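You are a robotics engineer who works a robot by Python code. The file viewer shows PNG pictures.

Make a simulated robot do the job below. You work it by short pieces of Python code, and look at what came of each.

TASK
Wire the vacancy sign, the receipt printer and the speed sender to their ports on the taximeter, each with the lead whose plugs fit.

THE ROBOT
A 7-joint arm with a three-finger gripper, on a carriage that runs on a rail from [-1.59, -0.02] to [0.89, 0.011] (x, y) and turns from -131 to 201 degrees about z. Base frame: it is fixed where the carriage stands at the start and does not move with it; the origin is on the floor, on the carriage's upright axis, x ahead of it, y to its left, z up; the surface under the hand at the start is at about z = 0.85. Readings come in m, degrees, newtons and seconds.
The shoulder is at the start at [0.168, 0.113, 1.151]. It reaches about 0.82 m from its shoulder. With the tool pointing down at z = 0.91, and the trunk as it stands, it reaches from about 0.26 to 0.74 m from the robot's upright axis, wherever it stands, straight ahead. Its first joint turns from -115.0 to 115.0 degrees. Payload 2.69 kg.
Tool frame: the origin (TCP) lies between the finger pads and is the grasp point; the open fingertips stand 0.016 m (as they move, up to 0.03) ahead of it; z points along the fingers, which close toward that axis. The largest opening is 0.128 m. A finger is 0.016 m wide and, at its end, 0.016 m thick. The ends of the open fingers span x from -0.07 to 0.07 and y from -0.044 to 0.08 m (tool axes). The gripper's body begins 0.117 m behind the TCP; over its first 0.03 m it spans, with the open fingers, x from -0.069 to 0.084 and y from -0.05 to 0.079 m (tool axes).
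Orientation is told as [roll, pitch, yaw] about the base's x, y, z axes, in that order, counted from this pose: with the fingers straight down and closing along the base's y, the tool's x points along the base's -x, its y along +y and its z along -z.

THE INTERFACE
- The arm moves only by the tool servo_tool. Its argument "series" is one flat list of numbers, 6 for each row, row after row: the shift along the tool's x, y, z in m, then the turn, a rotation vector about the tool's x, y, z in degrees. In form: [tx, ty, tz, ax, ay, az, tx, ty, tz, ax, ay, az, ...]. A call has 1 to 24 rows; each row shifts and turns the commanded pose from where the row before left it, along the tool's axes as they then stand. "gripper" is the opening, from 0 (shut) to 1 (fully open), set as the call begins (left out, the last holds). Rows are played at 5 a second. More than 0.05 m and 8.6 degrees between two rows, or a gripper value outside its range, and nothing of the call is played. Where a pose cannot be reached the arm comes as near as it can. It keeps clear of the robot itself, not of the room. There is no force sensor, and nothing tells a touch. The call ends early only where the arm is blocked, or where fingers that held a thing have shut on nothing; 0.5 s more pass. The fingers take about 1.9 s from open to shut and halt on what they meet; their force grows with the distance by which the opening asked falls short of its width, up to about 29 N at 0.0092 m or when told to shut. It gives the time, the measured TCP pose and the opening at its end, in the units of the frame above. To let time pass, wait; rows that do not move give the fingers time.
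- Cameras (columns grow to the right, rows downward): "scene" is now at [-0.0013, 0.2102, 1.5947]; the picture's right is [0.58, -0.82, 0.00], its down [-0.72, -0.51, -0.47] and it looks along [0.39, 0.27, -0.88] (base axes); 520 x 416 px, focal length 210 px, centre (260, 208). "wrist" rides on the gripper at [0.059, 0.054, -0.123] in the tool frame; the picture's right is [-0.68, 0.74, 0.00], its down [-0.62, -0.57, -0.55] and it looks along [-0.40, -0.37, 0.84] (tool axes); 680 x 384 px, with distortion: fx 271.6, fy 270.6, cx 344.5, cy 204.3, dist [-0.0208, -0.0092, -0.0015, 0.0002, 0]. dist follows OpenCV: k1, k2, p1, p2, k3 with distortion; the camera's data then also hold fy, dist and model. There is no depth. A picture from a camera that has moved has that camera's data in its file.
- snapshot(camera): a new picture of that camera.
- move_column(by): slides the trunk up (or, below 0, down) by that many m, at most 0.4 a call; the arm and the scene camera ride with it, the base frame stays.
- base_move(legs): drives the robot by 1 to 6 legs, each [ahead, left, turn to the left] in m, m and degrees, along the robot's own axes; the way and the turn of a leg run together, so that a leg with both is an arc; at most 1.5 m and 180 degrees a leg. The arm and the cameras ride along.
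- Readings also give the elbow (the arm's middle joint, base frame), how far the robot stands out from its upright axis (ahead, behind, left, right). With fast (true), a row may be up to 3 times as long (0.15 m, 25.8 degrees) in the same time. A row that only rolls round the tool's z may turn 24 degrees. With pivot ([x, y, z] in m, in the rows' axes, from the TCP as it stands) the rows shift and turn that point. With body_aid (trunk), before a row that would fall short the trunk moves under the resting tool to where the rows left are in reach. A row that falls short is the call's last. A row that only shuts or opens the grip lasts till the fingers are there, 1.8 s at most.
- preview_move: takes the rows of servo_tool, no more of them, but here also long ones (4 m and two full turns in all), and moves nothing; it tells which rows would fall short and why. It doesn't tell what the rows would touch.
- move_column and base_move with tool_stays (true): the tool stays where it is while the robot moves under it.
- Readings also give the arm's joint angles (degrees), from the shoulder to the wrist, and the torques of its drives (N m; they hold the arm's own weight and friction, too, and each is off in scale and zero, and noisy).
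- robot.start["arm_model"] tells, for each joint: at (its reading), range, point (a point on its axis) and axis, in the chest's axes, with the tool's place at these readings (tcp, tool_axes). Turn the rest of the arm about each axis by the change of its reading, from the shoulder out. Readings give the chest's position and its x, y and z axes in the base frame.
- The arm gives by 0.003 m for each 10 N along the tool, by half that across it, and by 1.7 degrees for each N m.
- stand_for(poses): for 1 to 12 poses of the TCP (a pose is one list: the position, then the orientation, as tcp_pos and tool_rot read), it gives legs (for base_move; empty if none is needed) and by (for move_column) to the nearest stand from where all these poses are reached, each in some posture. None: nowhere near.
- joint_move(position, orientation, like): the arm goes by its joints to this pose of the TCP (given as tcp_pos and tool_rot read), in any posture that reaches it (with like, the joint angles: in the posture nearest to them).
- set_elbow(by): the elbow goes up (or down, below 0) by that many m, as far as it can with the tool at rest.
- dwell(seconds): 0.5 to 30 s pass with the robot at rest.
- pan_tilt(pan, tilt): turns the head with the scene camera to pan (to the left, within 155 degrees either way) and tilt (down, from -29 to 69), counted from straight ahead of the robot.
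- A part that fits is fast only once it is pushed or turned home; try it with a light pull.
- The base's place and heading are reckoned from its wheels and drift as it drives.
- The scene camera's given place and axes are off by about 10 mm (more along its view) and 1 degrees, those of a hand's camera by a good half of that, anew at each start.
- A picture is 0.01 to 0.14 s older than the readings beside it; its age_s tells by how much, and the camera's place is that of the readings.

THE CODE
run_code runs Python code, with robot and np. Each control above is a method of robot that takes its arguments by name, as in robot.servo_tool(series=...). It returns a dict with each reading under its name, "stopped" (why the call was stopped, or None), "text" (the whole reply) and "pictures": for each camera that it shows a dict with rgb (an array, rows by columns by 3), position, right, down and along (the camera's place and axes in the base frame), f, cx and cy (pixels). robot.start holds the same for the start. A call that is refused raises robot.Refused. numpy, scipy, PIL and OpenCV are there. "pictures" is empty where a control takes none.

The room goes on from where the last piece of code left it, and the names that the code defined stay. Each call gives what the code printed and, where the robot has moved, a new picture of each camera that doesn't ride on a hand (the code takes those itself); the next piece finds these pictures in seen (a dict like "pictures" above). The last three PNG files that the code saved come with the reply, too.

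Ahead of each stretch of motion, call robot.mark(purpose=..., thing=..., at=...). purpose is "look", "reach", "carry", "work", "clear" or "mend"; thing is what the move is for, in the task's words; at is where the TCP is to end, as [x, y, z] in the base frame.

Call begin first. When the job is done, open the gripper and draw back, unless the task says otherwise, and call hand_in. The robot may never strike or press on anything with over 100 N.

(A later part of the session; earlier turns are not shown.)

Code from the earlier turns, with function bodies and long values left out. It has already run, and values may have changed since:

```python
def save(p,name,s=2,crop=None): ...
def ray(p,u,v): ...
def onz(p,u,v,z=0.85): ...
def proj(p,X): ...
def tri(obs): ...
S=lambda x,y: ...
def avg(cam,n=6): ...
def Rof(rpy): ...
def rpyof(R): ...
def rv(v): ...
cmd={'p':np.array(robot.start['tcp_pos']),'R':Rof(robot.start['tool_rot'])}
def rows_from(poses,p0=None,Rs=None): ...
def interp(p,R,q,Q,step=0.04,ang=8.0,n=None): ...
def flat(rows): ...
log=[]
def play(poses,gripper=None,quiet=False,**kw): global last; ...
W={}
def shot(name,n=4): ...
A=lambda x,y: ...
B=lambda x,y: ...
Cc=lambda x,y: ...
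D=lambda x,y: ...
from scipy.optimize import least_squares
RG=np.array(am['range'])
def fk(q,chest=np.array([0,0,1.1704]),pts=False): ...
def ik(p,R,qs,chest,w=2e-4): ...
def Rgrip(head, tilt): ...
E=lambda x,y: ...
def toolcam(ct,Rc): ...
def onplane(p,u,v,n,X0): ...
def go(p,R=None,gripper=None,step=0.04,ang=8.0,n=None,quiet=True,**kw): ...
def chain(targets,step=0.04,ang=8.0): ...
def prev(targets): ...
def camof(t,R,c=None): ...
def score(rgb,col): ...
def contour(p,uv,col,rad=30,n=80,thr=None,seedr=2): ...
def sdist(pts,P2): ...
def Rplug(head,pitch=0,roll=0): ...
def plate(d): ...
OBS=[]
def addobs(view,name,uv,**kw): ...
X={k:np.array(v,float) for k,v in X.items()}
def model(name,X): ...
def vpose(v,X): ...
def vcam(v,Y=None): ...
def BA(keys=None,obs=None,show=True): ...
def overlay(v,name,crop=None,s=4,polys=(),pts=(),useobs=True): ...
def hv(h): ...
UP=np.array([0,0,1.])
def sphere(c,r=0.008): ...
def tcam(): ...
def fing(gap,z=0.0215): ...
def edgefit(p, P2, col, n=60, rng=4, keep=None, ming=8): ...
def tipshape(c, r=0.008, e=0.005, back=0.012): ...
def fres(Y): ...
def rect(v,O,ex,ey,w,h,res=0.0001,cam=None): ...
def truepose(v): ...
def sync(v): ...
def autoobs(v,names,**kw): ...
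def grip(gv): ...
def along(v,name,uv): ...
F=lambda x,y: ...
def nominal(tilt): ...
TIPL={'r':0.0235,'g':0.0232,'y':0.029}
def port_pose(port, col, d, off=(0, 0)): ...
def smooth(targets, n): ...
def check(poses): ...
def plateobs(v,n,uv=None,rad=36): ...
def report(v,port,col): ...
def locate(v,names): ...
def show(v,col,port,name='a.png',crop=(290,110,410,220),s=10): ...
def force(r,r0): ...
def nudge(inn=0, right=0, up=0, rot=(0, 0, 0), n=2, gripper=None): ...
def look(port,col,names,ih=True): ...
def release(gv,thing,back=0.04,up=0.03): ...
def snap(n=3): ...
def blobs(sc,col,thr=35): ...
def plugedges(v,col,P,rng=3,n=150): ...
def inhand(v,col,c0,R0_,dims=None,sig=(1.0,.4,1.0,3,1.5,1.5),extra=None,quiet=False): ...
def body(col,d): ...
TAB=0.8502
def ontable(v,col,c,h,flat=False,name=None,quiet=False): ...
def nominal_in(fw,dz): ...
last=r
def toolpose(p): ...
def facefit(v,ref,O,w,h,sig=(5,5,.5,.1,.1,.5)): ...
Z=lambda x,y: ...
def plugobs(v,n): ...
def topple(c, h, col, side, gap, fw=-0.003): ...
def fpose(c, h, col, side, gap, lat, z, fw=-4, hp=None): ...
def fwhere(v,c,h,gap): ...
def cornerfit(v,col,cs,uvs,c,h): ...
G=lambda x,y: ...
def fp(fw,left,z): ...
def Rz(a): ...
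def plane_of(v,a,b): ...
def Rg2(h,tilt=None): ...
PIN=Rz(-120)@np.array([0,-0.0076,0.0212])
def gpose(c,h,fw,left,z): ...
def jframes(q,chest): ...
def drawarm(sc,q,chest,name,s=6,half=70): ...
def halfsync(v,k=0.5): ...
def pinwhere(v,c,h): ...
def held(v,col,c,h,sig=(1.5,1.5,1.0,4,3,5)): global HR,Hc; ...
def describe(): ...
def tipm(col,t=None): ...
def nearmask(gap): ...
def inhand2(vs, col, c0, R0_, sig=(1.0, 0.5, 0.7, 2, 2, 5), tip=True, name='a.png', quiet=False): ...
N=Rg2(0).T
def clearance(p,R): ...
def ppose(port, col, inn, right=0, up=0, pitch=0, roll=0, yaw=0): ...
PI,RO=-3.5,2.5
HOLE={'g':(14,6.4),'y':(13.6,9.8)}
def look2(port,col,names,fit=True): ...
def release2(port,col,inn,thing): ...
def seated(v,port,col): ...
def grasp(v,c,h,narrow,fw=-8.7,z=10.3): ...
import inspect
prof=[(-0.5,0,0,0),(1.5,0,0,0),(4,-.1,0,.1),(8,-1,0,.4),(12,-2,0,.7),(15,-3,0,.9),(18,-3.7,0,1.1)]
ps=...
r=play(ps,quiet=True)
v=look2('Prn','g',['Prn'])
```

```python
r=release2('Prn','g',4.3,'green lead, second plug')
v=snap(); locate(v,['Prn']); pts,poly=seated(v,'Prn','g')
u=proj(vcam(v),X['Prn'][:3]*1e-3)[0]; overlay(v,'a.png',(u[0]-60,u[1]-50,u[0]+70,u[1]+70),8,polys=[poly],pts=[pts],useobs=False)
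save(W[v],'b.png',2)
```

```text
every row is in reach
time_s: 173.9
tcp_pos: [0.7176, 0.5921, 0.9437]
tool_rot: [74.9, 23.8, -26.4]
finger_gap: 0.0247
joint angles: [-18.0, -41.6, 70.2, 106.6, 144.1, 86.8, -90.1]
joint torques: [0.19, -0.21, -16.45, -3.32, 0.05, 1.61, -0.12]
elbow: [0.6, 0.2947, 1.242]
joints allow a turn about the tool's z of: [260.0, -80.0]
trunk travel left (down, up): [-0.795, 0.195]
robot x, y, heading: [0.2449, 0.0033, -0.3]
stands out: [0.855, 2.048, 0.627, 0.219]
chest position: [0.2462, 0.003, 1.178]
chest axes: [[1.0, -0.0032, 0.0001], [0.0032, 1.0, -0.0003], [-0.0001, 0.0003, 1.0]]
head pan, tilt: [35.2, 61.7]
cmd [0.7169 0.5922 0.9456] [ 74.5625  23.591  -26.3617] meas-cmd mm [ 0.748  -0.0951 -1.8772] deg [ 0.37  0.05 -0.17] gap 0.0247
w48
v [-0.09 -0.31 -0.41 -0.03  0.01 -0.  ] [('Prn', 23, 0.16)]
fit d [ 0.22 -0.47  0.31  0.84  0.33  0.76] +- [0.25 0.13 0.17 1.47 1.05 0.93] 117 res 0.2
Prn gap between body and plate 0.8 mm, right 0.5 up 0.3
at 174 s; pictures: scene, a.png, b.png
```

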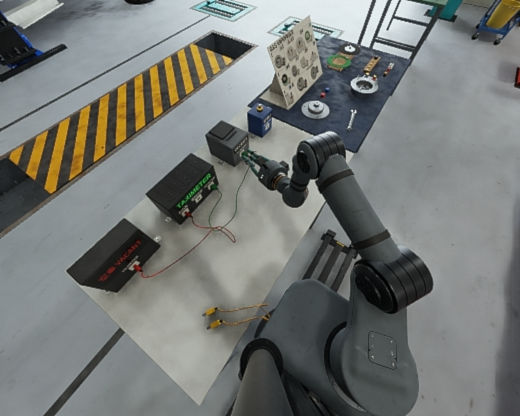

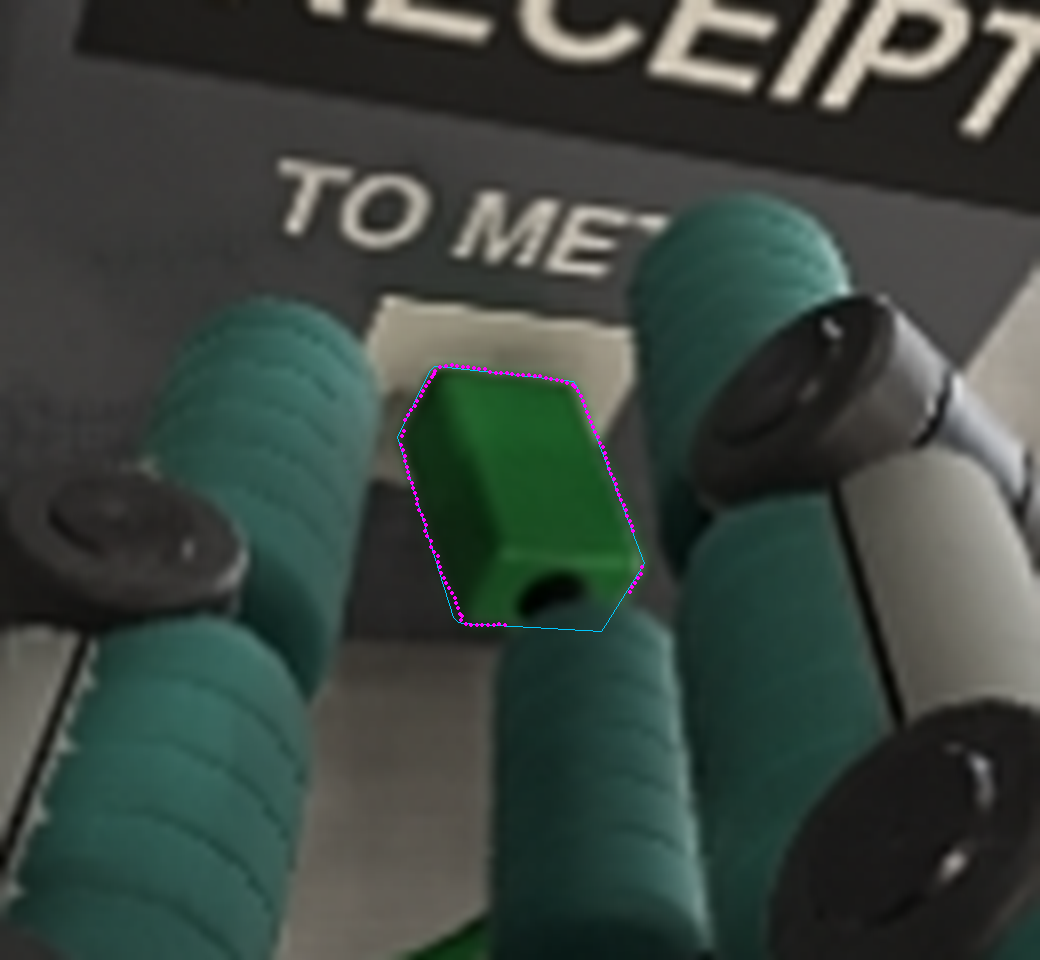

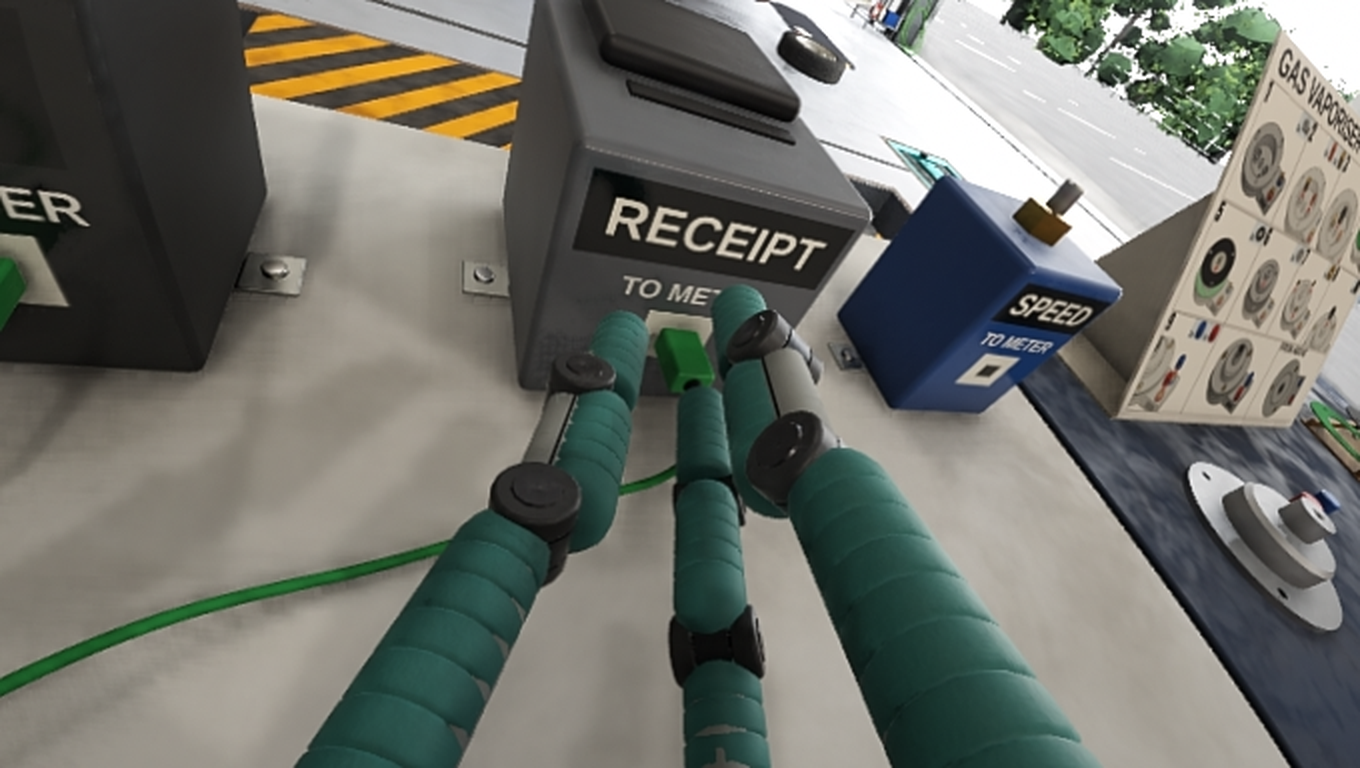

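```python
sc=avg('scene',3); save(sc,'a.png',6,(150,180,330,350))
print(PIN, TIPL, HOLE, X['dy'])
```

```text
[-0.0066  0.0038  0.0212] {'r': 0.0235, 'g': 0.0224, 'y': 0.0267} {'g': (14, 6.4), 'y': (13.6, 9.8)} [27.0771 13.3545 17.294 ]
at 174 s; pictures: a.png
```

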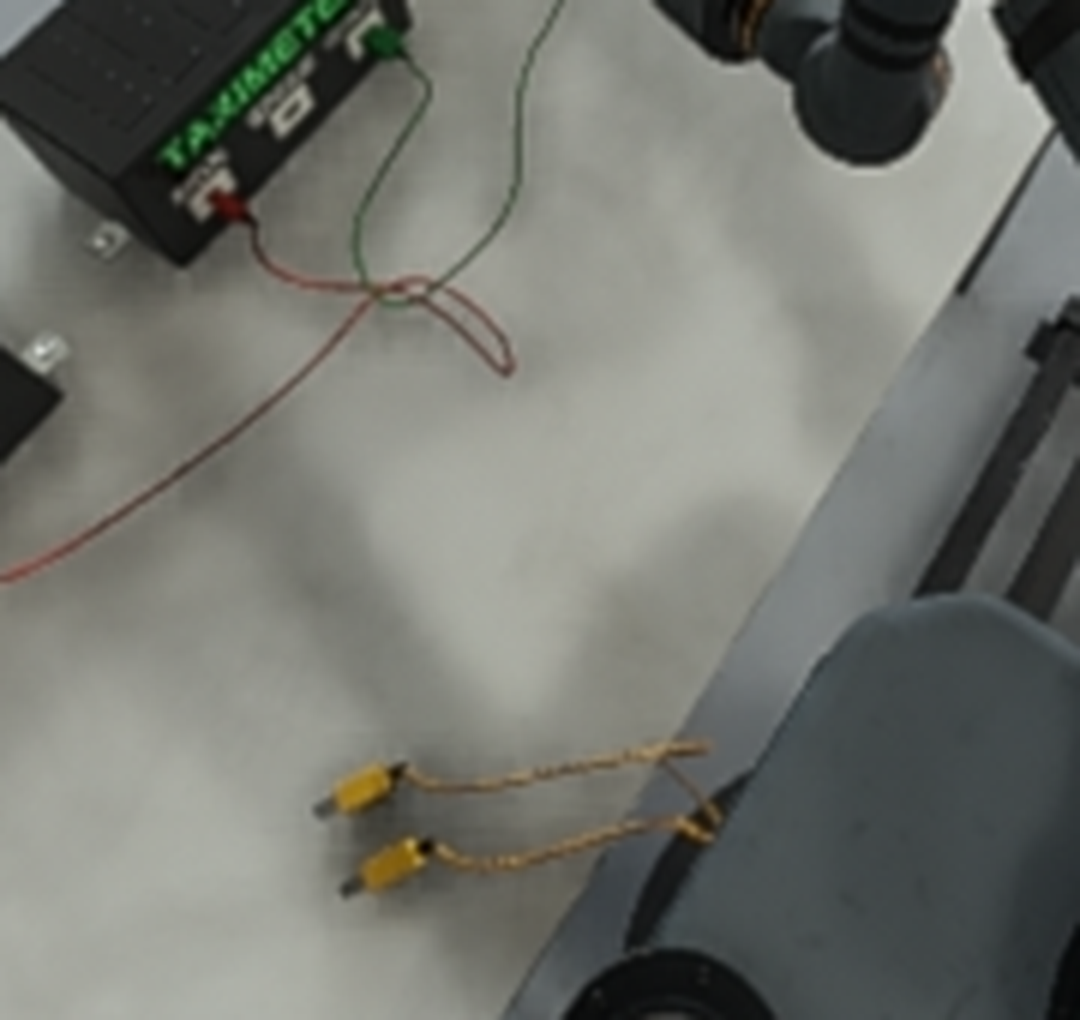

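```python
def plateobs(v,n,uv=None,rad=36):
    uv=proj(vcam(v),X[n][:3]*1e-3)[0] if uv is None else np.array(uv)
    P=proj(vcam(v),model(n,X)); P=P+uv-proj(vcam(v),X[n][:3]*1e-3)[0]; rgb=W[v]['rgb'].astype(float)
    def keep(a,nn):
        o=(a+nn*4).astype(int); i=(a-nn*3).astype(int)
        if min(o.min(),i.min())<1 or max(o[0],i[0])>678 or max(o[1],i[1])>382: return False
        po=rgb[o[1],o[0]]
        out=(po[2]-po[1]>10) if n=='Snd' else score(po,'f')<6
        return out and score(rgb[i[1],i[0]],'f')<(6 if n=='Snd' else 0) and np.linalg.norm(P-a,axis=1).min()>2
    for it in range(2):
        pts=edgefit(W[v],P,'w',n=80,rng=3.5 if it==0 else 1.5,keep=keep,ming=22)
        s=least_squares(lambda d:sdist(pts,P+d),[0,0],loss='cauchy',f_scale=.5); P=P+s.x
    OBS[:]=[o for o in OBS if not(o[0]==v and o[1]==n)]; OBS.append((v,n,pts))
plateobs(v,'Snd'); OBS[:]=[o for o in OBS if len(o[2])>5]
print([(o[0],len(o[2])) for o in OBS if o[1]=='Snd'])
u=proj(vcam(v),X['Snd'][:3]*1e-3)[0]; overlay(v,'a.png',(u[0]-30,u[1]-25,u[0]+30,u[1]+25),16)
print(blobs(sc,'y'), X['y1'], X['y2'])
y2=np.array([0.1814,0.3655,0.859]); hy=150.7
q=np.array(last['joint angles']); ch=np.array(last['chest position'])
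for xb in [0.15,0.1,0.05,0.0,-0.05,-0.1]:
    d=np.array([xb-0.246,0,0])
    print('carriage',xb)
    T1=[(np.array([0.36,0.46,1.0]),Rg2(125,72)@Rz(-50)),gpose(y2,hy,-16,0,48),gpose(y2,hy,-8.7,0,10.3)]
    T2=[gpose(y2,hy,-10,0,50),(np.array([0.33,0.50,1.0]),Rg2(125,72)@Rz(-50)),ppose('SPEED','g',-50,-15,50,-10,8,8),ppose('SPEED','g',-14,0,0,-4.5,RO),ppose('SPEED','g',21,-4,0,PI,RO)]
    prev([(p-d,R) for p,R in T1+T2])
print(RG)
```

```text
[('w14', 6), ('w48', 58)]
[(array([177.5, 358.3, 858. ]), 151, 55), (array([159.8, 321.8, 858. ]), 148, 61)] [161.9875 330.4851 858.5645 151.5447   0.1245] [181.2136 365.9337 858.6022 151.3875   0.0812]
carriage 0.15
every row is in reach
carriage 0.1
every row is in reach
carriage 0.05
every row is in reach
carriage 0.0
every row is in reach
carriage -0.05
every row is in reach
carriage -0.1
every row is in reach
[[-112.  112.]
 [-135.  135.]
 [ -18.  155.]
 [   2.  147.]
 [-164.  164.]
 [-164.  164.]
 [-172.  172.]]
at 174 s; pictures: scene, a.png
```

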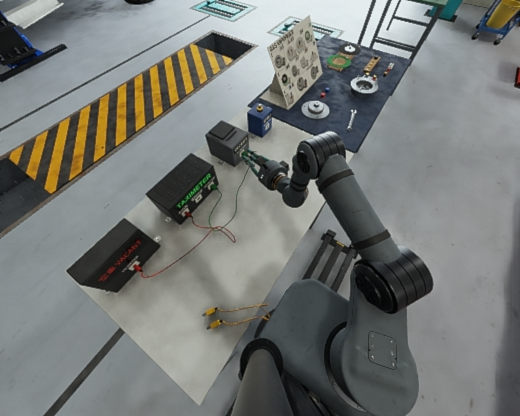

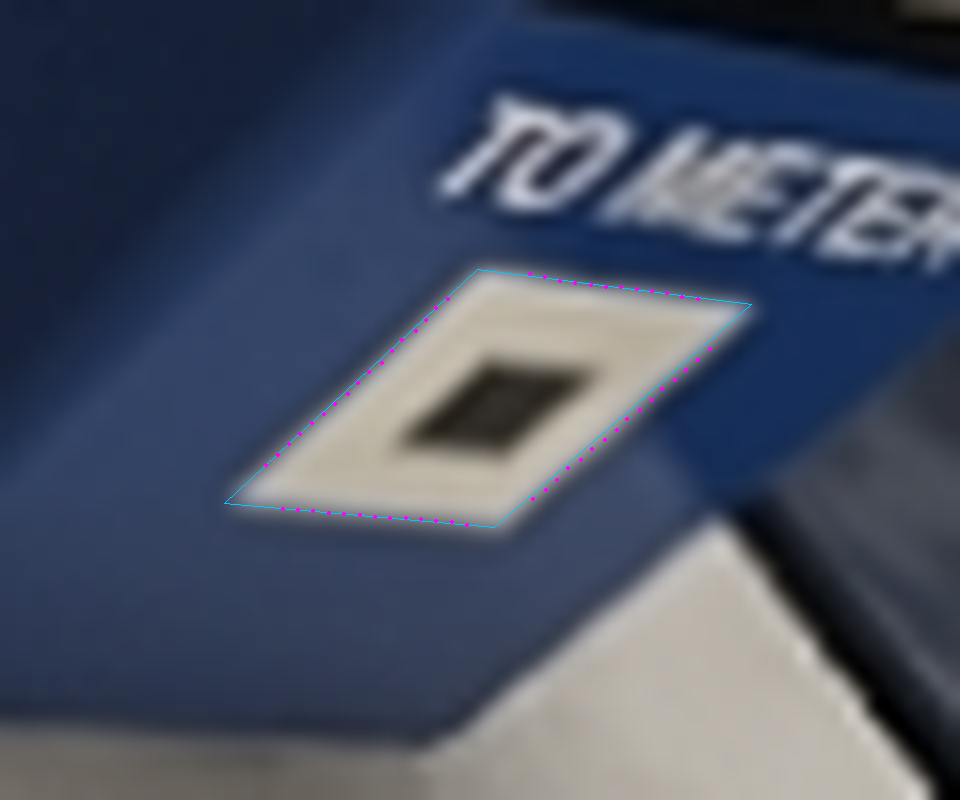

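```python
y1=np.array([0.162,0.3305,0.859])
for xb in [0.15,0.08,0.0,-0.06]:
    chb=ch+[xb-0.246,0,0]; qq=q.copy(); print('carriage',xb)
    p0,R0_=cmd['p']+[xb-0.246,0,0],cmd['R']
    via=(np.array([0.36,0.46,1.0]),Rg2(125,72)@Rz(-50))
    for nm,(p,R) in [('via',via),('y2',gpose(y2,hy,-8.7,0,10.3)),('via',via),('SPEED',ppose('SPEED','g',10,0,0,PI,RO)),('via',via),('y1',gpose(y1,hy,-8.7,0,10.3))]:
        for pp,RR in interp(p0,R0_,p,R,0.04,8,None): qq,e=ik(pp,RR,qq,chb)
        p0,R0_=p,R
        if nm!='via': print('  ',nm,qq.round(0),round(e,4),'elbow',fk(qq,chb,True)[2][3].round(3))
```

```text
carriage 0.15
   y2 [-22. -48.  72. 135.  84.  78. -22.] 0.0 elbow [0.456 0.327 1.232]
   SPEED [-53. -36.  87. 109. 164. 123. -96.] 0.0002 elbow [0.313 0.417 1.157]
   y1 [-27. -40.  77. 144.  86.  83. -39.] 0.0 elbow [0.46  0.341 1.206]
carriage 0.08
   y2 [-16. -40.  70. 126.  69.  71.  -8.] 0.0 elbow [0.446 0.282 1.242]
   SPEED [-34. -48.  87. 100. 164. 111. -94.] 0.0 elbow [0.311 0.377 1.159]
   y1 [-14. -43.  72. 133.  74.  71. -18.] 0.0 elbow [0.447 0.279 1.235]
carriage 0.0
   y2 [-12. -33.  70. 112.  50.  72.   8.] 0.0 elbow [0.411 0.238 1.243]
   SPEED [-29. -40.  87.  92. 156. 101. -92.] 0.0 elbow [0.299 0.35  1.157]
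   y1 [-10. -35.  70. 120.  55.  69.  -0.] 0.0 elbow [0.415 0.227 1.244]
carriage -0.06
   y2 [-11. -28.  72.  99.  36.  79.  17.] 0.0 elbow [0.375 0.212 1.233]
   SPEED [-28. -32.  88.  84. 151.  92. -88.] 0.0 elbow [0.28  0.328 1.15 ]
   y1 [ -8. -29.  70. 108.  40.  74.  11.] 0.0 elbow [0.379 0.198 1.241]
at 174 s; pictures: none, as the robot has not moved
```

```python
robot.mark(purpose='reach',thing='yellow lead, first plug',at=list(gpose(y2,hy,-8.7,0,10.3)[0]))
r=robot.base_move(legs=[[-0.245,-0.004,0]]); last=r; print(r['text'])
v=snap(); locate(v,['SPEED','SIGN','PRINTER']); OBS[:]=[o for o in OBS if len(o[2])>5]; sync(v); print(cmd['p'])
overlay(v,'a.png',None,2)
```

```text
time_s: 176.2
tcp_pos: [0.4794, 0.5833, 0.9435]
tool_rot: [74.9, 23.9, -26.8]
finger_gap: 0.0247
joint angles: [-18.0, -41.6, 70.3, 106.5, 144.1, 86.9, -90.2]
joint torques: [-0.39, -0.12, -16.68, -3.46, -0.06, 1.53, -0.03]
elbow: [0.361, 0.2897, 1.2435]
trunk travel left (down, up): [-0.795, 0.195]
robot x, y, heading: [0.0019, -0.0032, -0.8]
stands out: [1.101, 1.805, 0.627, 0.219]
chest position: [0.0018, -0.0009, 1.1779]
chest axes: [[0.9999, -0.0126, -0.0003], [0.0126, 0.9999, -0.0001], [0.0003, 0.0001, 1.0]]
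head pan, tilt: [35.2, 61.7]
w49
v [-0.09 -0.37  0.16  0.   -0.    0.  ] [('SPEED', 63, 0.12), ('SIGN', 61, 0.09), ('PRINTER', 26, 0.11)]
[0.4789 0.5829 0.9436]
at 176 s; pictures: scene, a.png
```

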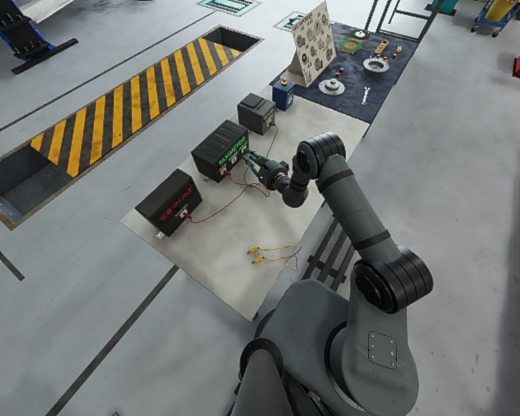

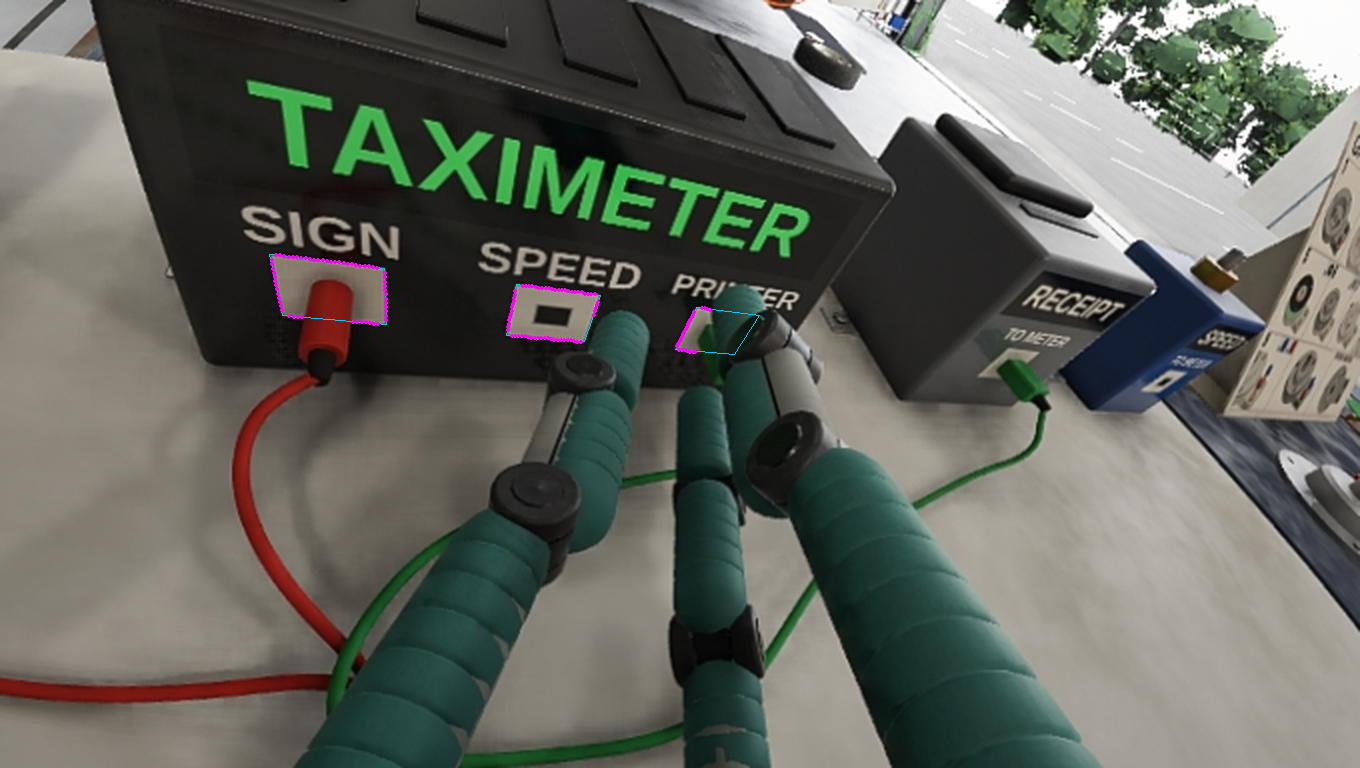

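```python
print(X['dg'],X['dy'])
c,h=y2.copy(),151.0
ps=smooth([([0.43,0.53,0.985],Rg2(90,76)@Rz(-75)),([0.30,0.42,0.965],Rg2(135,68)@Rz(-28)),gpose(c,h,-16,0,50),gpose(c,h,-12,0,25)],18)+[gpose(c,h,-11,0,21)]
print(len(ps),[np.round(clearance(*p),0).tolist() for p in ps])
if check(ps):
    r=play(ps,gripper=0.21); v=snap(); c,h=ontable(v,'y',c,h); pinwhere(v,c,h); save(W[v],'b.png',2)
```

```text
[27.0644 11.5483 17.6106] [27.0771 13.3545 17.294 ]
19 [[83.0, 119.0, 124.0], [94.0, 126.0, 137.0], [105.0, 132.0, 148.0], [113.0, 134.0, 155.0], [116.0, 131.0, 158.0], [122.0, 131.0, 171.0], [126.0, 129.0, 181.0], [128.0, 126.0, 187.0], [127.0, 120.0, 190.0], [125.0, 113.0, 188.0], [120.0, 104.0, 183.0], [113.0, 95.0, 174.0], [112.0, 92.0, 177.0], [107.0, 86.0, 176.0], [98.0, 78.0, 170.0], [87.0, 67.0, 160.0], [73.0, 55.0, 147.0], [53.0, 34.0, 126.0], [49.0, 30.0, 122.0]]
every row is in reach
time_s: 180.9
tcp_pos: [0.2037, 0.3535, 0.8879]
tool_rot: [-42.9, 49.6, -73.9]
finger_gap: 0.0277
joint angles: [-12.0, -35.4, 66.7, 113.4, 49.5, 72.7, 9.8]
joint torques: [-0.11, 0.06, -13.89, -0.54, -0.02, 1.38, -0.06]
elbow: [0.4059, 0.2322, 1.2552]
joints allow a turn about the tool's z of: [160.0, -210.0]
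trunk travel left (down, up): [-0.788, 0.202]
robot x, y, heading: [0.0016, -0.0033, -0.8]
stands out: [1.101, 1.804, 0.405, 0.219]
chest position: [0.0029, -0.0011, 1.1724]
chest axes: [[0.9999, -0.0126, 0.0], [0.0126, 0.9999, 0.0], [0.0, 0.0, 1.0]]
head pan, tilt: [35.2, 61.7]
cmd [0.205  0.3542 0.8879] [-43.2396  49.8763 -73.8838] meas-cmd mm [-1.2669 -0.7473  0.0368] deg [-0.2  -0.29 -0.28] gap 0.0277
w50
fit d [ 1.43 -0.46 -0.   -0.13 -0.03  0.21] +- [0.43 0.3  0.29 0.93 0.82 0.98] 68 res 0.11
fit d [ 0.04  0.01 -0.01 -0.13  0.05  0.03] +- [0.42 0.29 0.29 0.93 0.8  0.96] 68 res 0.11
plug at [180.3 366.6 858.8] heading 151.2
pinch fw -11.5 left 0.9 z 21.3, hand heading 156.8
at 181 s; pictures: scene, a.png, b.png
```

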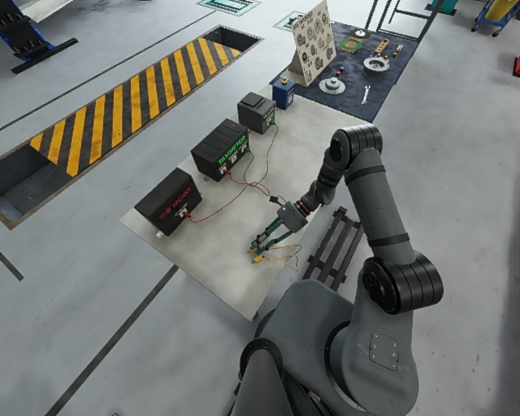

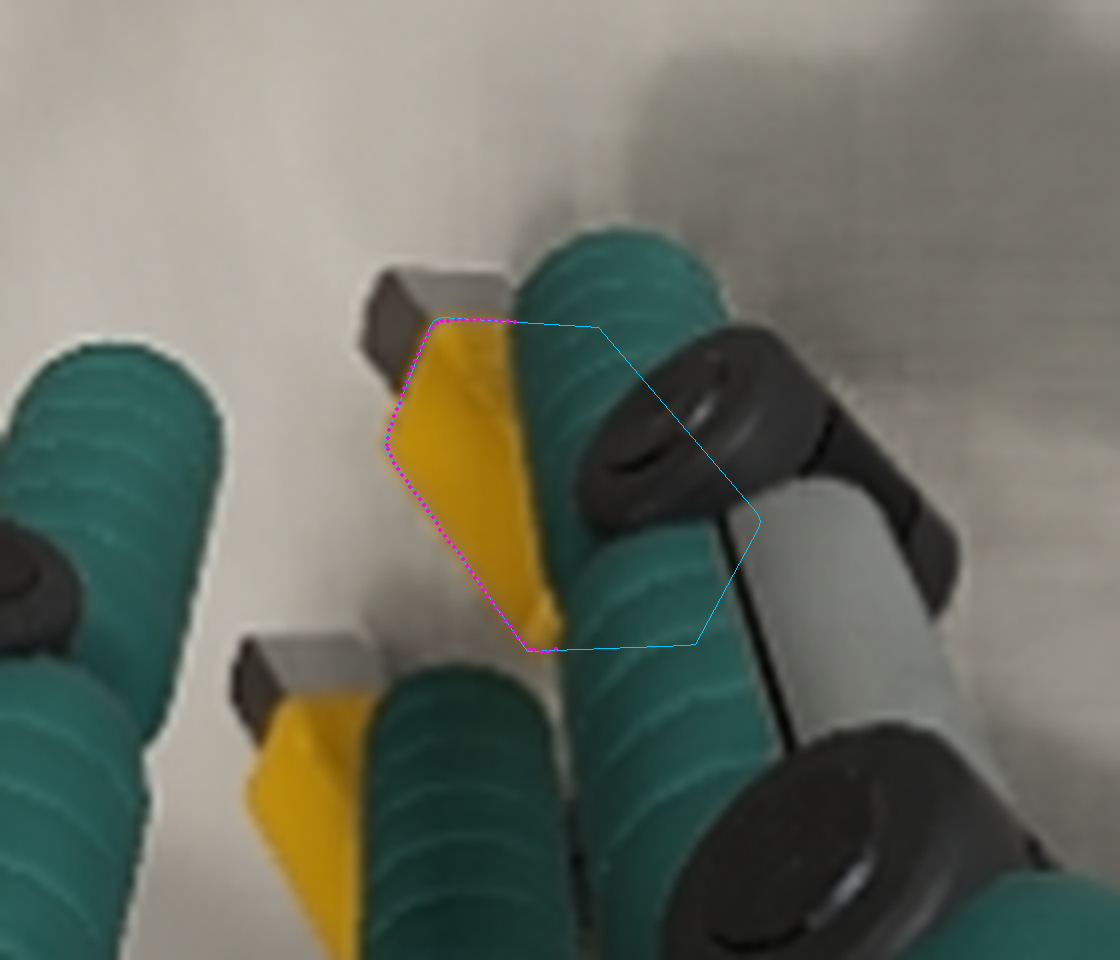

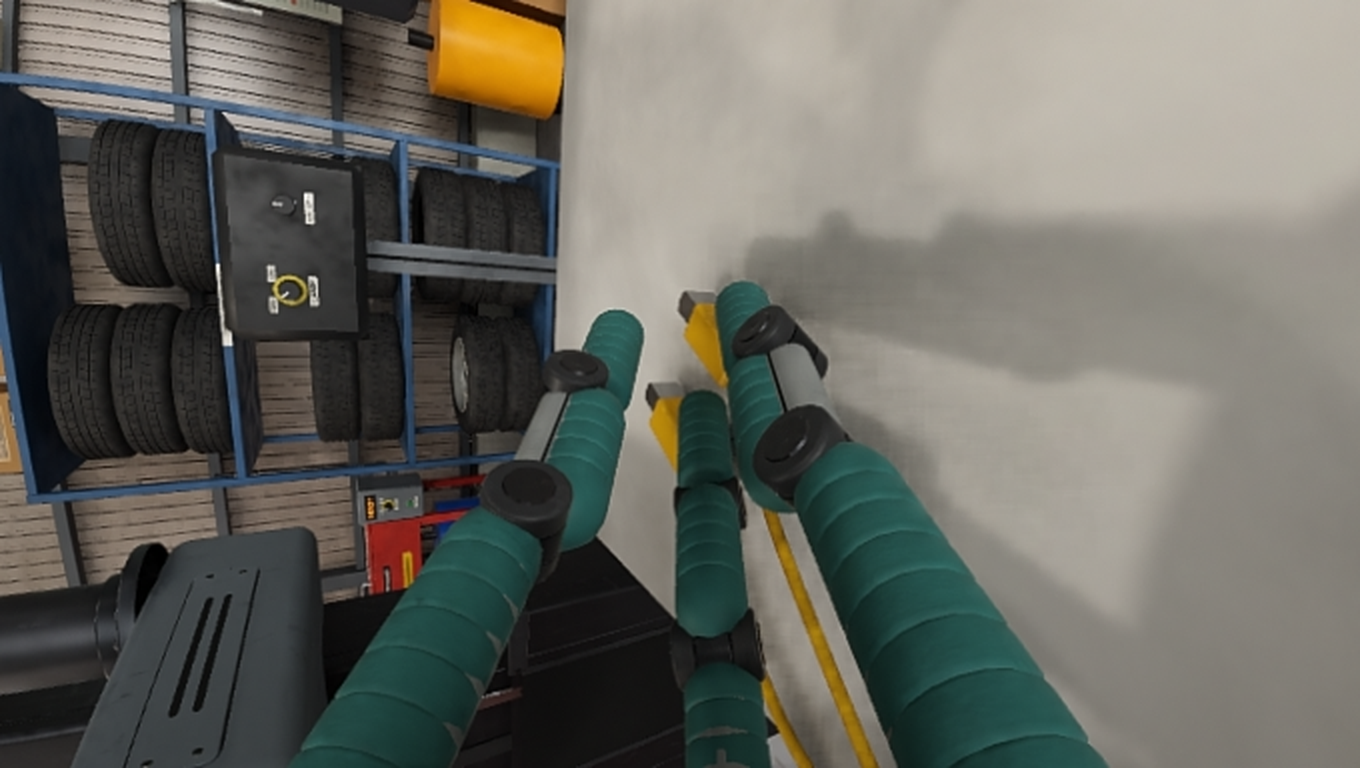

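```python
sync(v)
play([gpose(c,h,-10,0,17),gpose(c,h,-9.3,0,14)],quiet=True)
r=go(*gpose(c,h,-8.7,0,10.3),gripper=0.0215/0.128,n=2)
v=snap(); pinwhere(v,c,h)
t,R=truepose(v); d=t+R@PIN-c
if abs(d@hv(h+90))<0.0013 and abs(d@hv(h)+0.0087)<0.0015 and abs(d[2]+c[2]-TAB-0.0103)<0.0013:
    r=grip(0); vg=snap(); pinwhere(vg,c,h)
    t,R=truepose(vg); c0=N.T@(R.T@(c-t)-PIN); c0[1]=-0.0003
    Ec,ER=inhand2([vg],'y',PIN+N@c0,N@Rplug(-2))
else: overlay(v,'a.png',(290,115,390,215),10)
```

```text
cmd [0.2025 0.3563 0.8809] [-43.2396  49.8763 -73.64  ] meas-cmd mm [ 1.5356 -1.6684  0.5368] deg [0.28 0.19 0.16] gap 0.0277
cmd [0.2019 0.3566 0.8772] [-43.2396  49.8763 -73.64  ] meas-cmd mm [ 2.9616 -1.1571  1.5368] deg [0.34 0.34 0.12] gap 0.0213
w51
pinch fw -11.5 left -1.1 z 12.7, hand heading 157.3
at 182 s; pictures: scene, a.png
```

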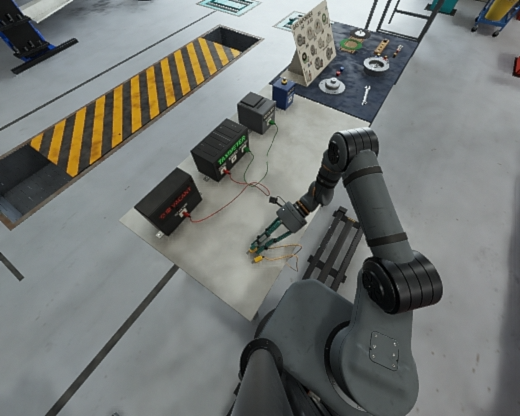

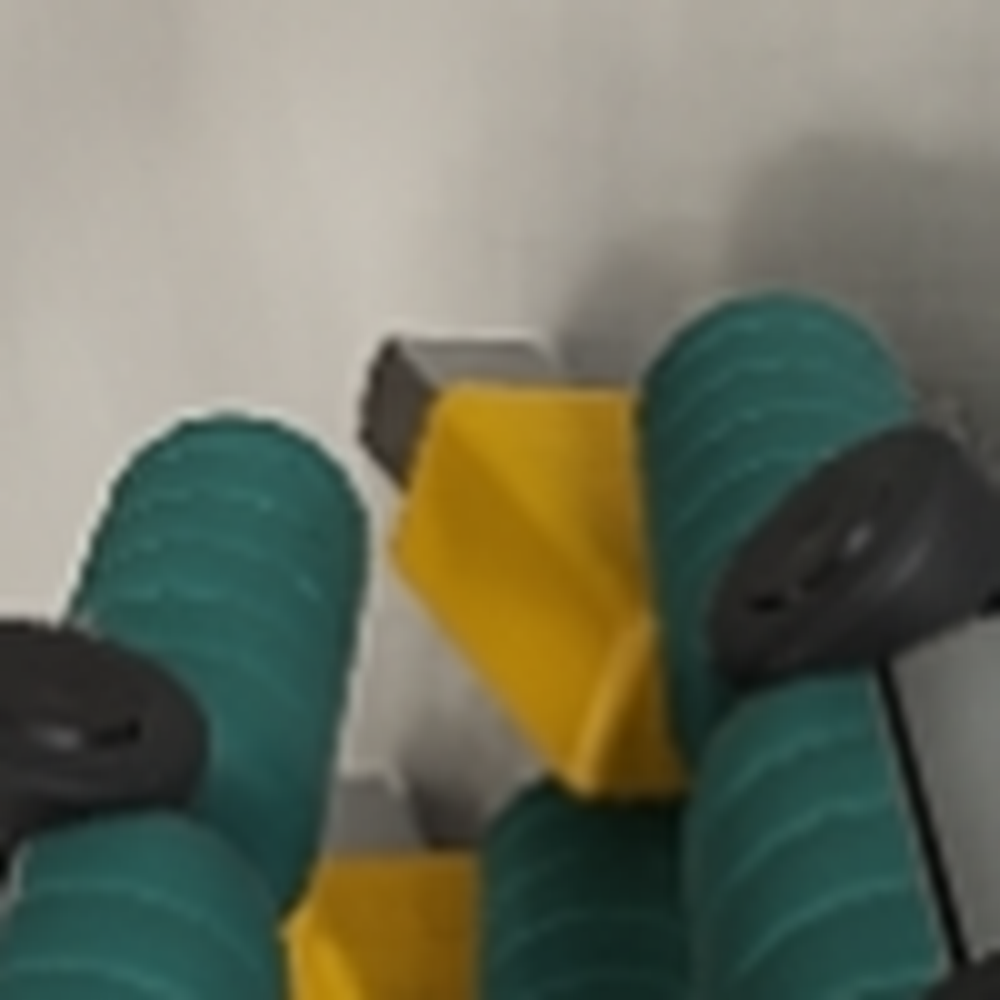

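```python
c2,h2=ontable(v,'y',c,h); pinwhere(v,c2,h2)
for l in log[-3:]: print(l[1]['joint torques'],l[1]['joint angles'],l[1]['chest position'])
```

```text
fit d [ 1.24  0.11  0.07 -0.51 -0.97  4.42] +- [0.48 0.34 0.29 0.87 0.82 0.94] 77 res 0.17
fit d [-0.12 -0.06  0.07 -0.53 -0.97  0.02] +- [0.49 0.31 0.29 0.87 0.78 0.83] 80 res 0.17
plug at [179.3 367.1 859. ] heading 155.7
pinch fw -12.6 left -0.1 z 12.7, hand heading 157.3
[-0.11, 0.06, -13.89, -0.54, -0.02, 1.38, -0.06] [-12.0, -35.4, 66.7, 113.4, 49.5, 72.7, 9.8] [0.0029, -0.0011, 1.1724]
[-0.39, 0.11, -14.03, -0.53, 0.13, 1.34, -0.06] [-12.3, -34.9, 68.5, 111.3, 48.6, 73.4, 9.6] [0.0029, -0.0013, 1.1724]
[-1.29, 0.12, -12.03, -1.38, 0.21, 0.4, -0.05] [-12.4, -34.8, 69.2, 110.7, 48.5, 73.5, 9.6] [0.0022, -0.0022, 1.1713]
at 182 s; pictures: a.png
```

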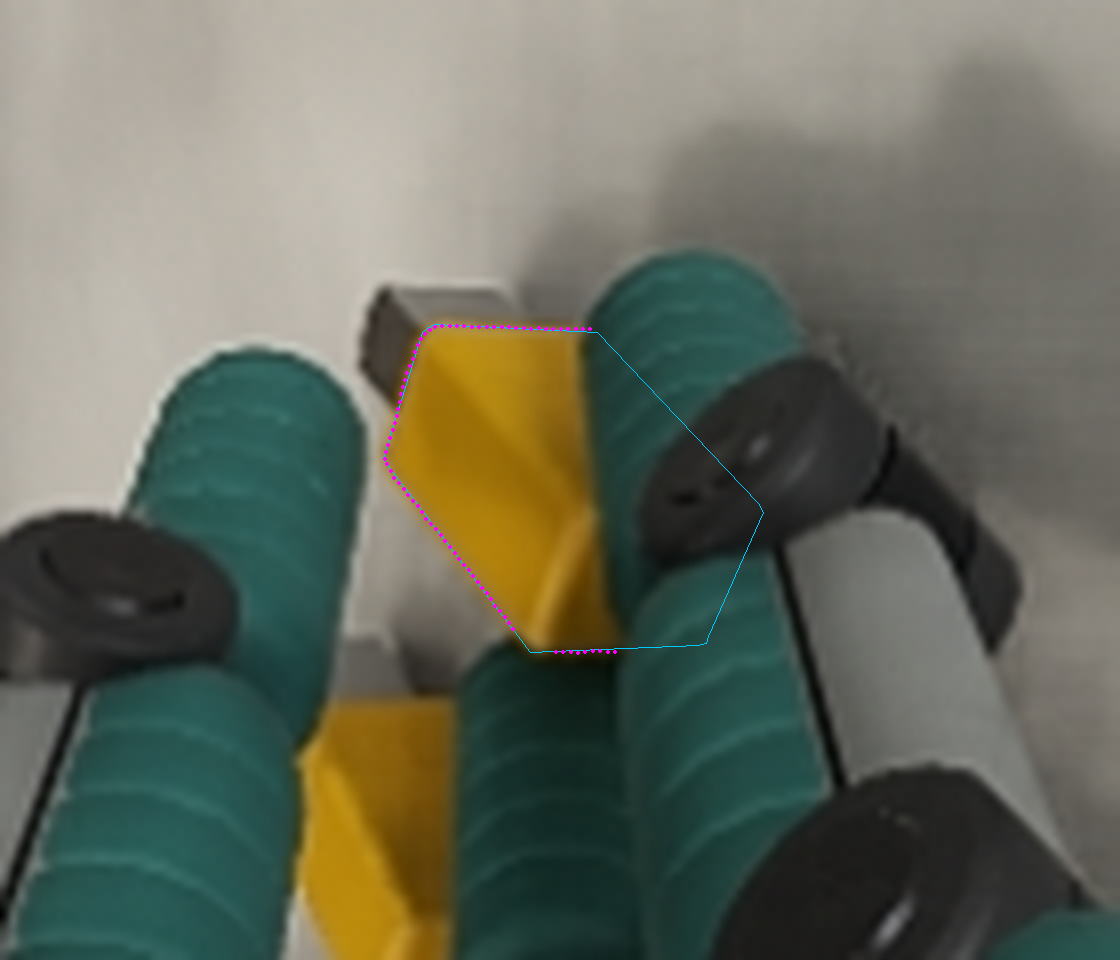

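```python
sc2=avg('scene',4); save(sc2,'a.png',10,(230,205,320,285))
save(W[v],'b.png',4,(230,110,480,384))
print(fing(0.0213,0.0215))
for k in ['w1','w2','w3','w4','w5','w6','w7','w8']:
    if k in W: print(k,proj(vcam(k),X['y2'][:3]*1e-3).round(0),np.linalg.norm(truepose(k)[0]-X['y2'][:3]*1e-3).round(3))
```

```text
[array([0.    , 0.0186, 0.0215]), array([-0.0162, -0.0093,  0.0215]), array([ 0.0162, -0.0093,  0.0215])]
w1 [[377.  50.]] 0.265
w2 [[348.  67.]] 0.207
w3 [[332.  80.]] 0.171
w4 [[348.  68.]] 0.138
w5 [[354.  64.]] 0.138
w6 [[295.  75.]] 0.157
w7 [[-19167.   4577.]] 0.314
w8 [[-3647.  1305.]] 0.327
at 182 s; pictures: a.png, b.png
```

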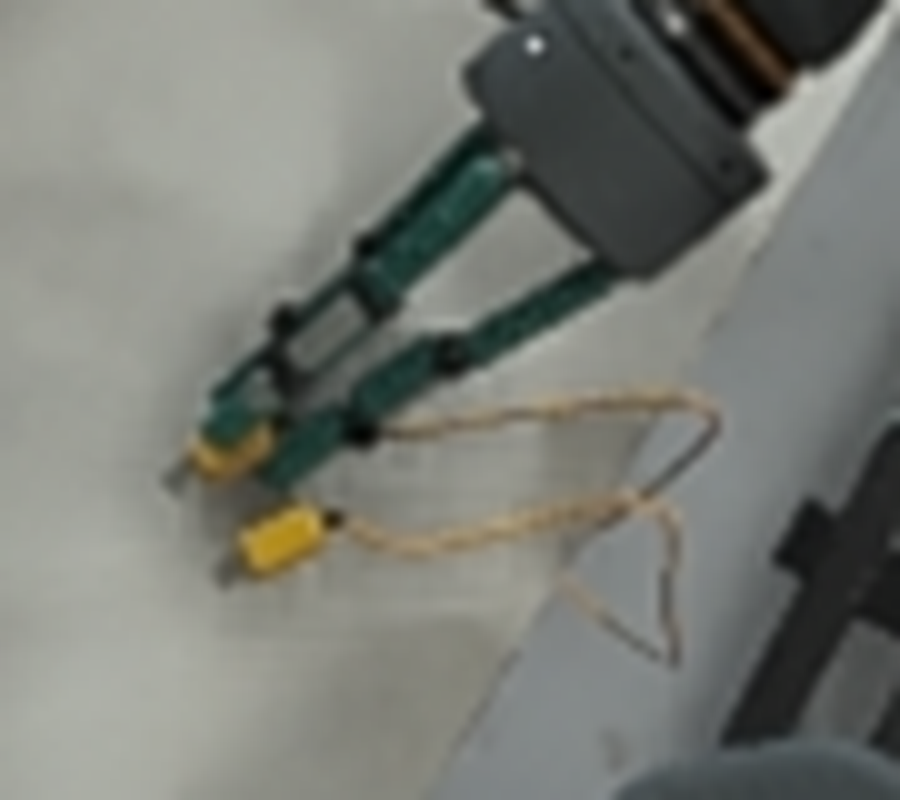

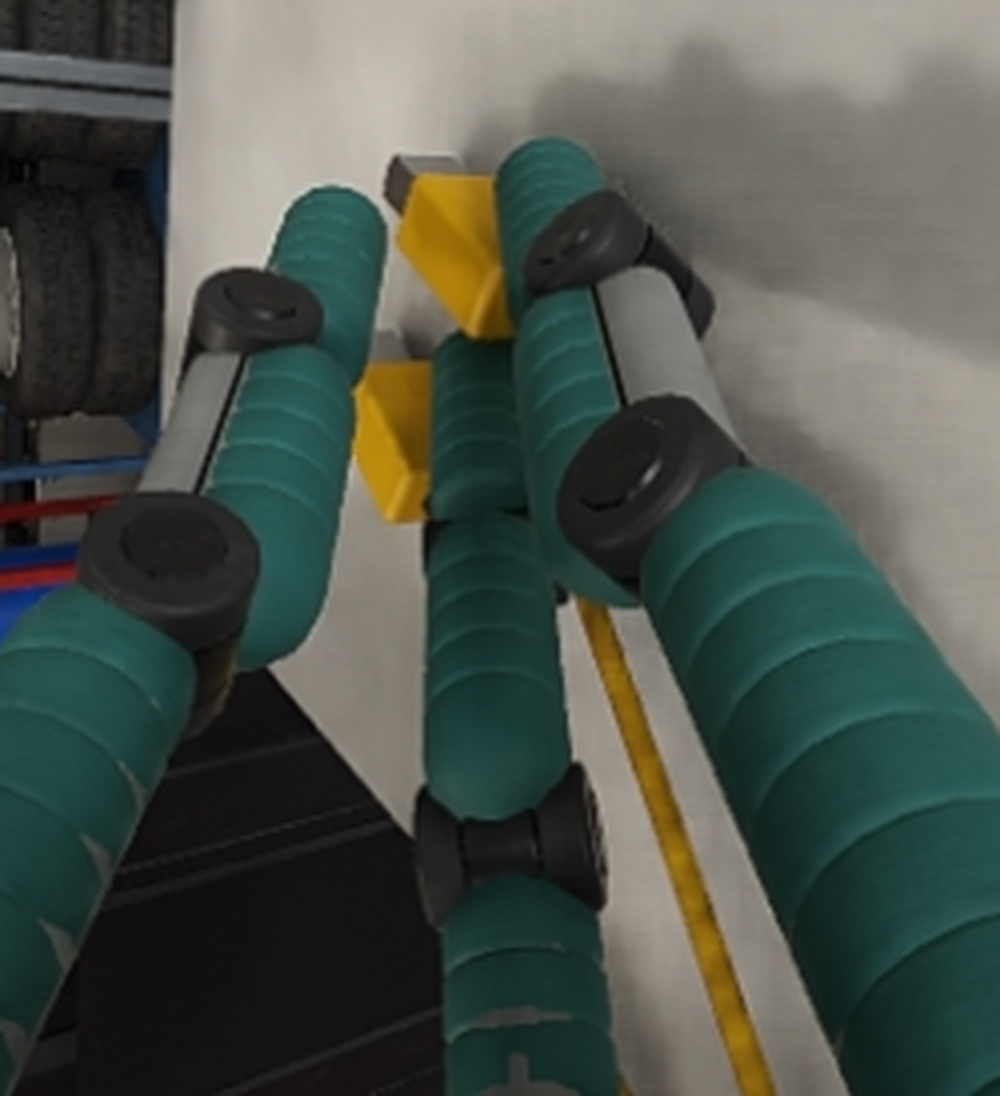

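```python
Rk=cmd['R'].copy(); c,h=c2,h2
p=np.array([c[0],c[1],TAB])+(-8.7*hv(h)+10.3*UP)*1e-3-Rk@PIN
print((p-cmd['p'])*1e3)
r=go(p,Rk,gripper=0.0255/0.128,n=2)
v=snap(); c,h=ontable(v,'y',c,h); pinwhere(v,c,h); print(r['joint torques'])
t,R=truepose(v); d=t+R@PIN-c
if abs(d@hv(h+90))<0.0015 and abs(d@hv(h)+0.0087)<0.0015 and abs(d[2]+c[2]-TAB-0.0103)<0.0013:
    r=grip(0); vg=snap(); pinwhere(vg,c,h)
    t,R=truepose(vg); c0=N.T@(R.T@(c-t)-PIN); c0[1]=-0.0003
    Ec,ER=inhand2([vg],'y',PIN+N@c0,N@Rplug(-2))
```

```text
[-0.6984  1.105   0.    ]
cmd [0.2012 0.3577 0.8772] [-43.2396  49.8763 -73.64  ] meas-cmd mm [ 3.96   -2.1621  1.5368] deg [0.08 0.53 0.02] gap 0.0252
w52
fit d [ 0.09  0.69  0.05 -0.55 -0.78  0.49] +- [0.55 0.31 0.29 0.88 0.91 1.15] 74 res 0.14
fit d [-0.09 -0.05  0.05 -0.6  -0.8  -0.02] +- [0.55 0.3  0.29 0.87 0.9  1.12] 75 res 0.14
plug at [179.1 366.5 859. ] heading 156.2
pinch fw -12.7 left 0.0 z 12.4, hand heading 157.4
[-1.95, -0.65, -12.75, -1.69, 0.61, 0.49, -0.11]
at 183 s; pictures: scene, a.png
```

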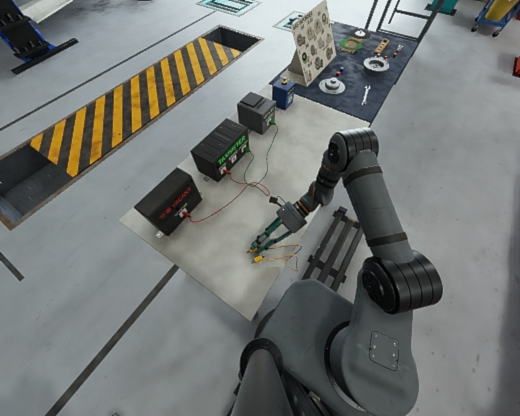

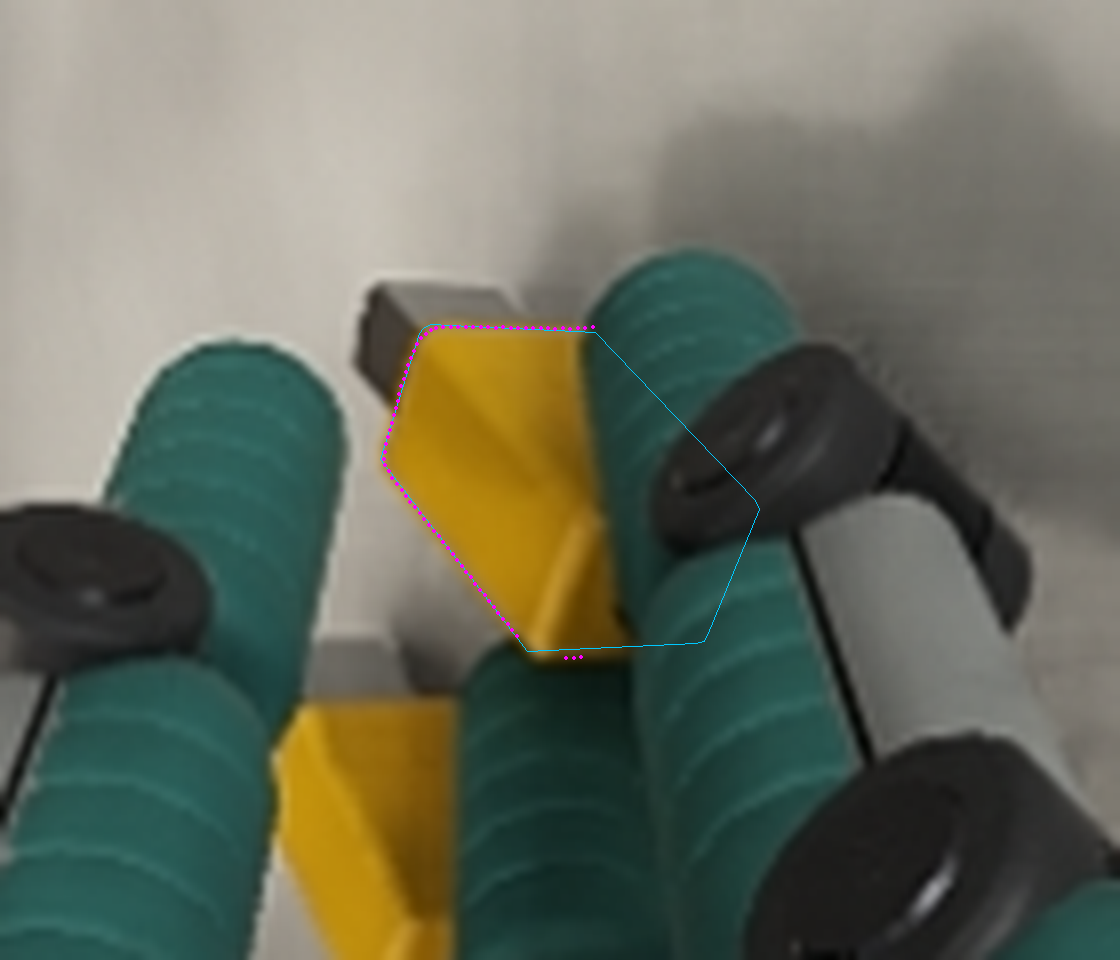

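```python
pp=lambda fw,left,z:(np.array([c[0],c[1],TAB])+(fw*hv(h)+left*hv(h+90)+z*UP)*1e-3-Rk@PIN,Rk)
r=play([pp(-10,0,13.2),pp(-9.3,0,13.4),pp(-8.7,0,12.6),pp(-8.4,0,11.5)],gripper=0.0205/0.128,quiet=True)
v=snap(); c,h=ontable(v,'y',c,h); pinwhere(v,c,h); print(r['joint torques'])
t,R=truepose(v); d=t+R@PIN-c
if abs(d@hv(h+90))<0.0015 and abs(d@hv(h)+0.0087)<0.0013 and abs(d[2]+c[2]-TAB-0.0113)<0.0012:
    r=grip(0); vg=snap(); pinwhere(vg,c,h)
    t,R=truepose(vg); c0=N.T@(R.T@(c-t)-PIN); c0[1]=-0.0003
    Ec,ER=inhand2([vg],'y',PIN+N@c0,N@Rplug(-2))
```

```text
cmd [0.2007 0.3573 0.8784] [-43.2396  49.8763 -73.64  ] meas-cmd mm [ 2.2695 -1.9649 -0.2632] deg [0.46 0.31 0.14] gap 0.0201
w53
fit d [-3.46 -1.26 -0.02 -0.3   0.03 -3.39] +- [0.53 0.32 0.3  0.91 0.95 1.61] 58 res 0.1
fit d [-0.03  0.02  0.   -0.27 -0.05 -0.31] +- [0.51 0.34 0.29 0.92 0.94 1.55] 58 res 0.1
plug at [182.8 366.2 858.8] heading 152.5
pinch fw -6.8 left 0.0 z 11.6, hand heading 157.2
[-0.65, 0.24, -12.88, -1.09, 0.03, 0.94, -0.08]
at 184 s; pictures: scene, a.png
```

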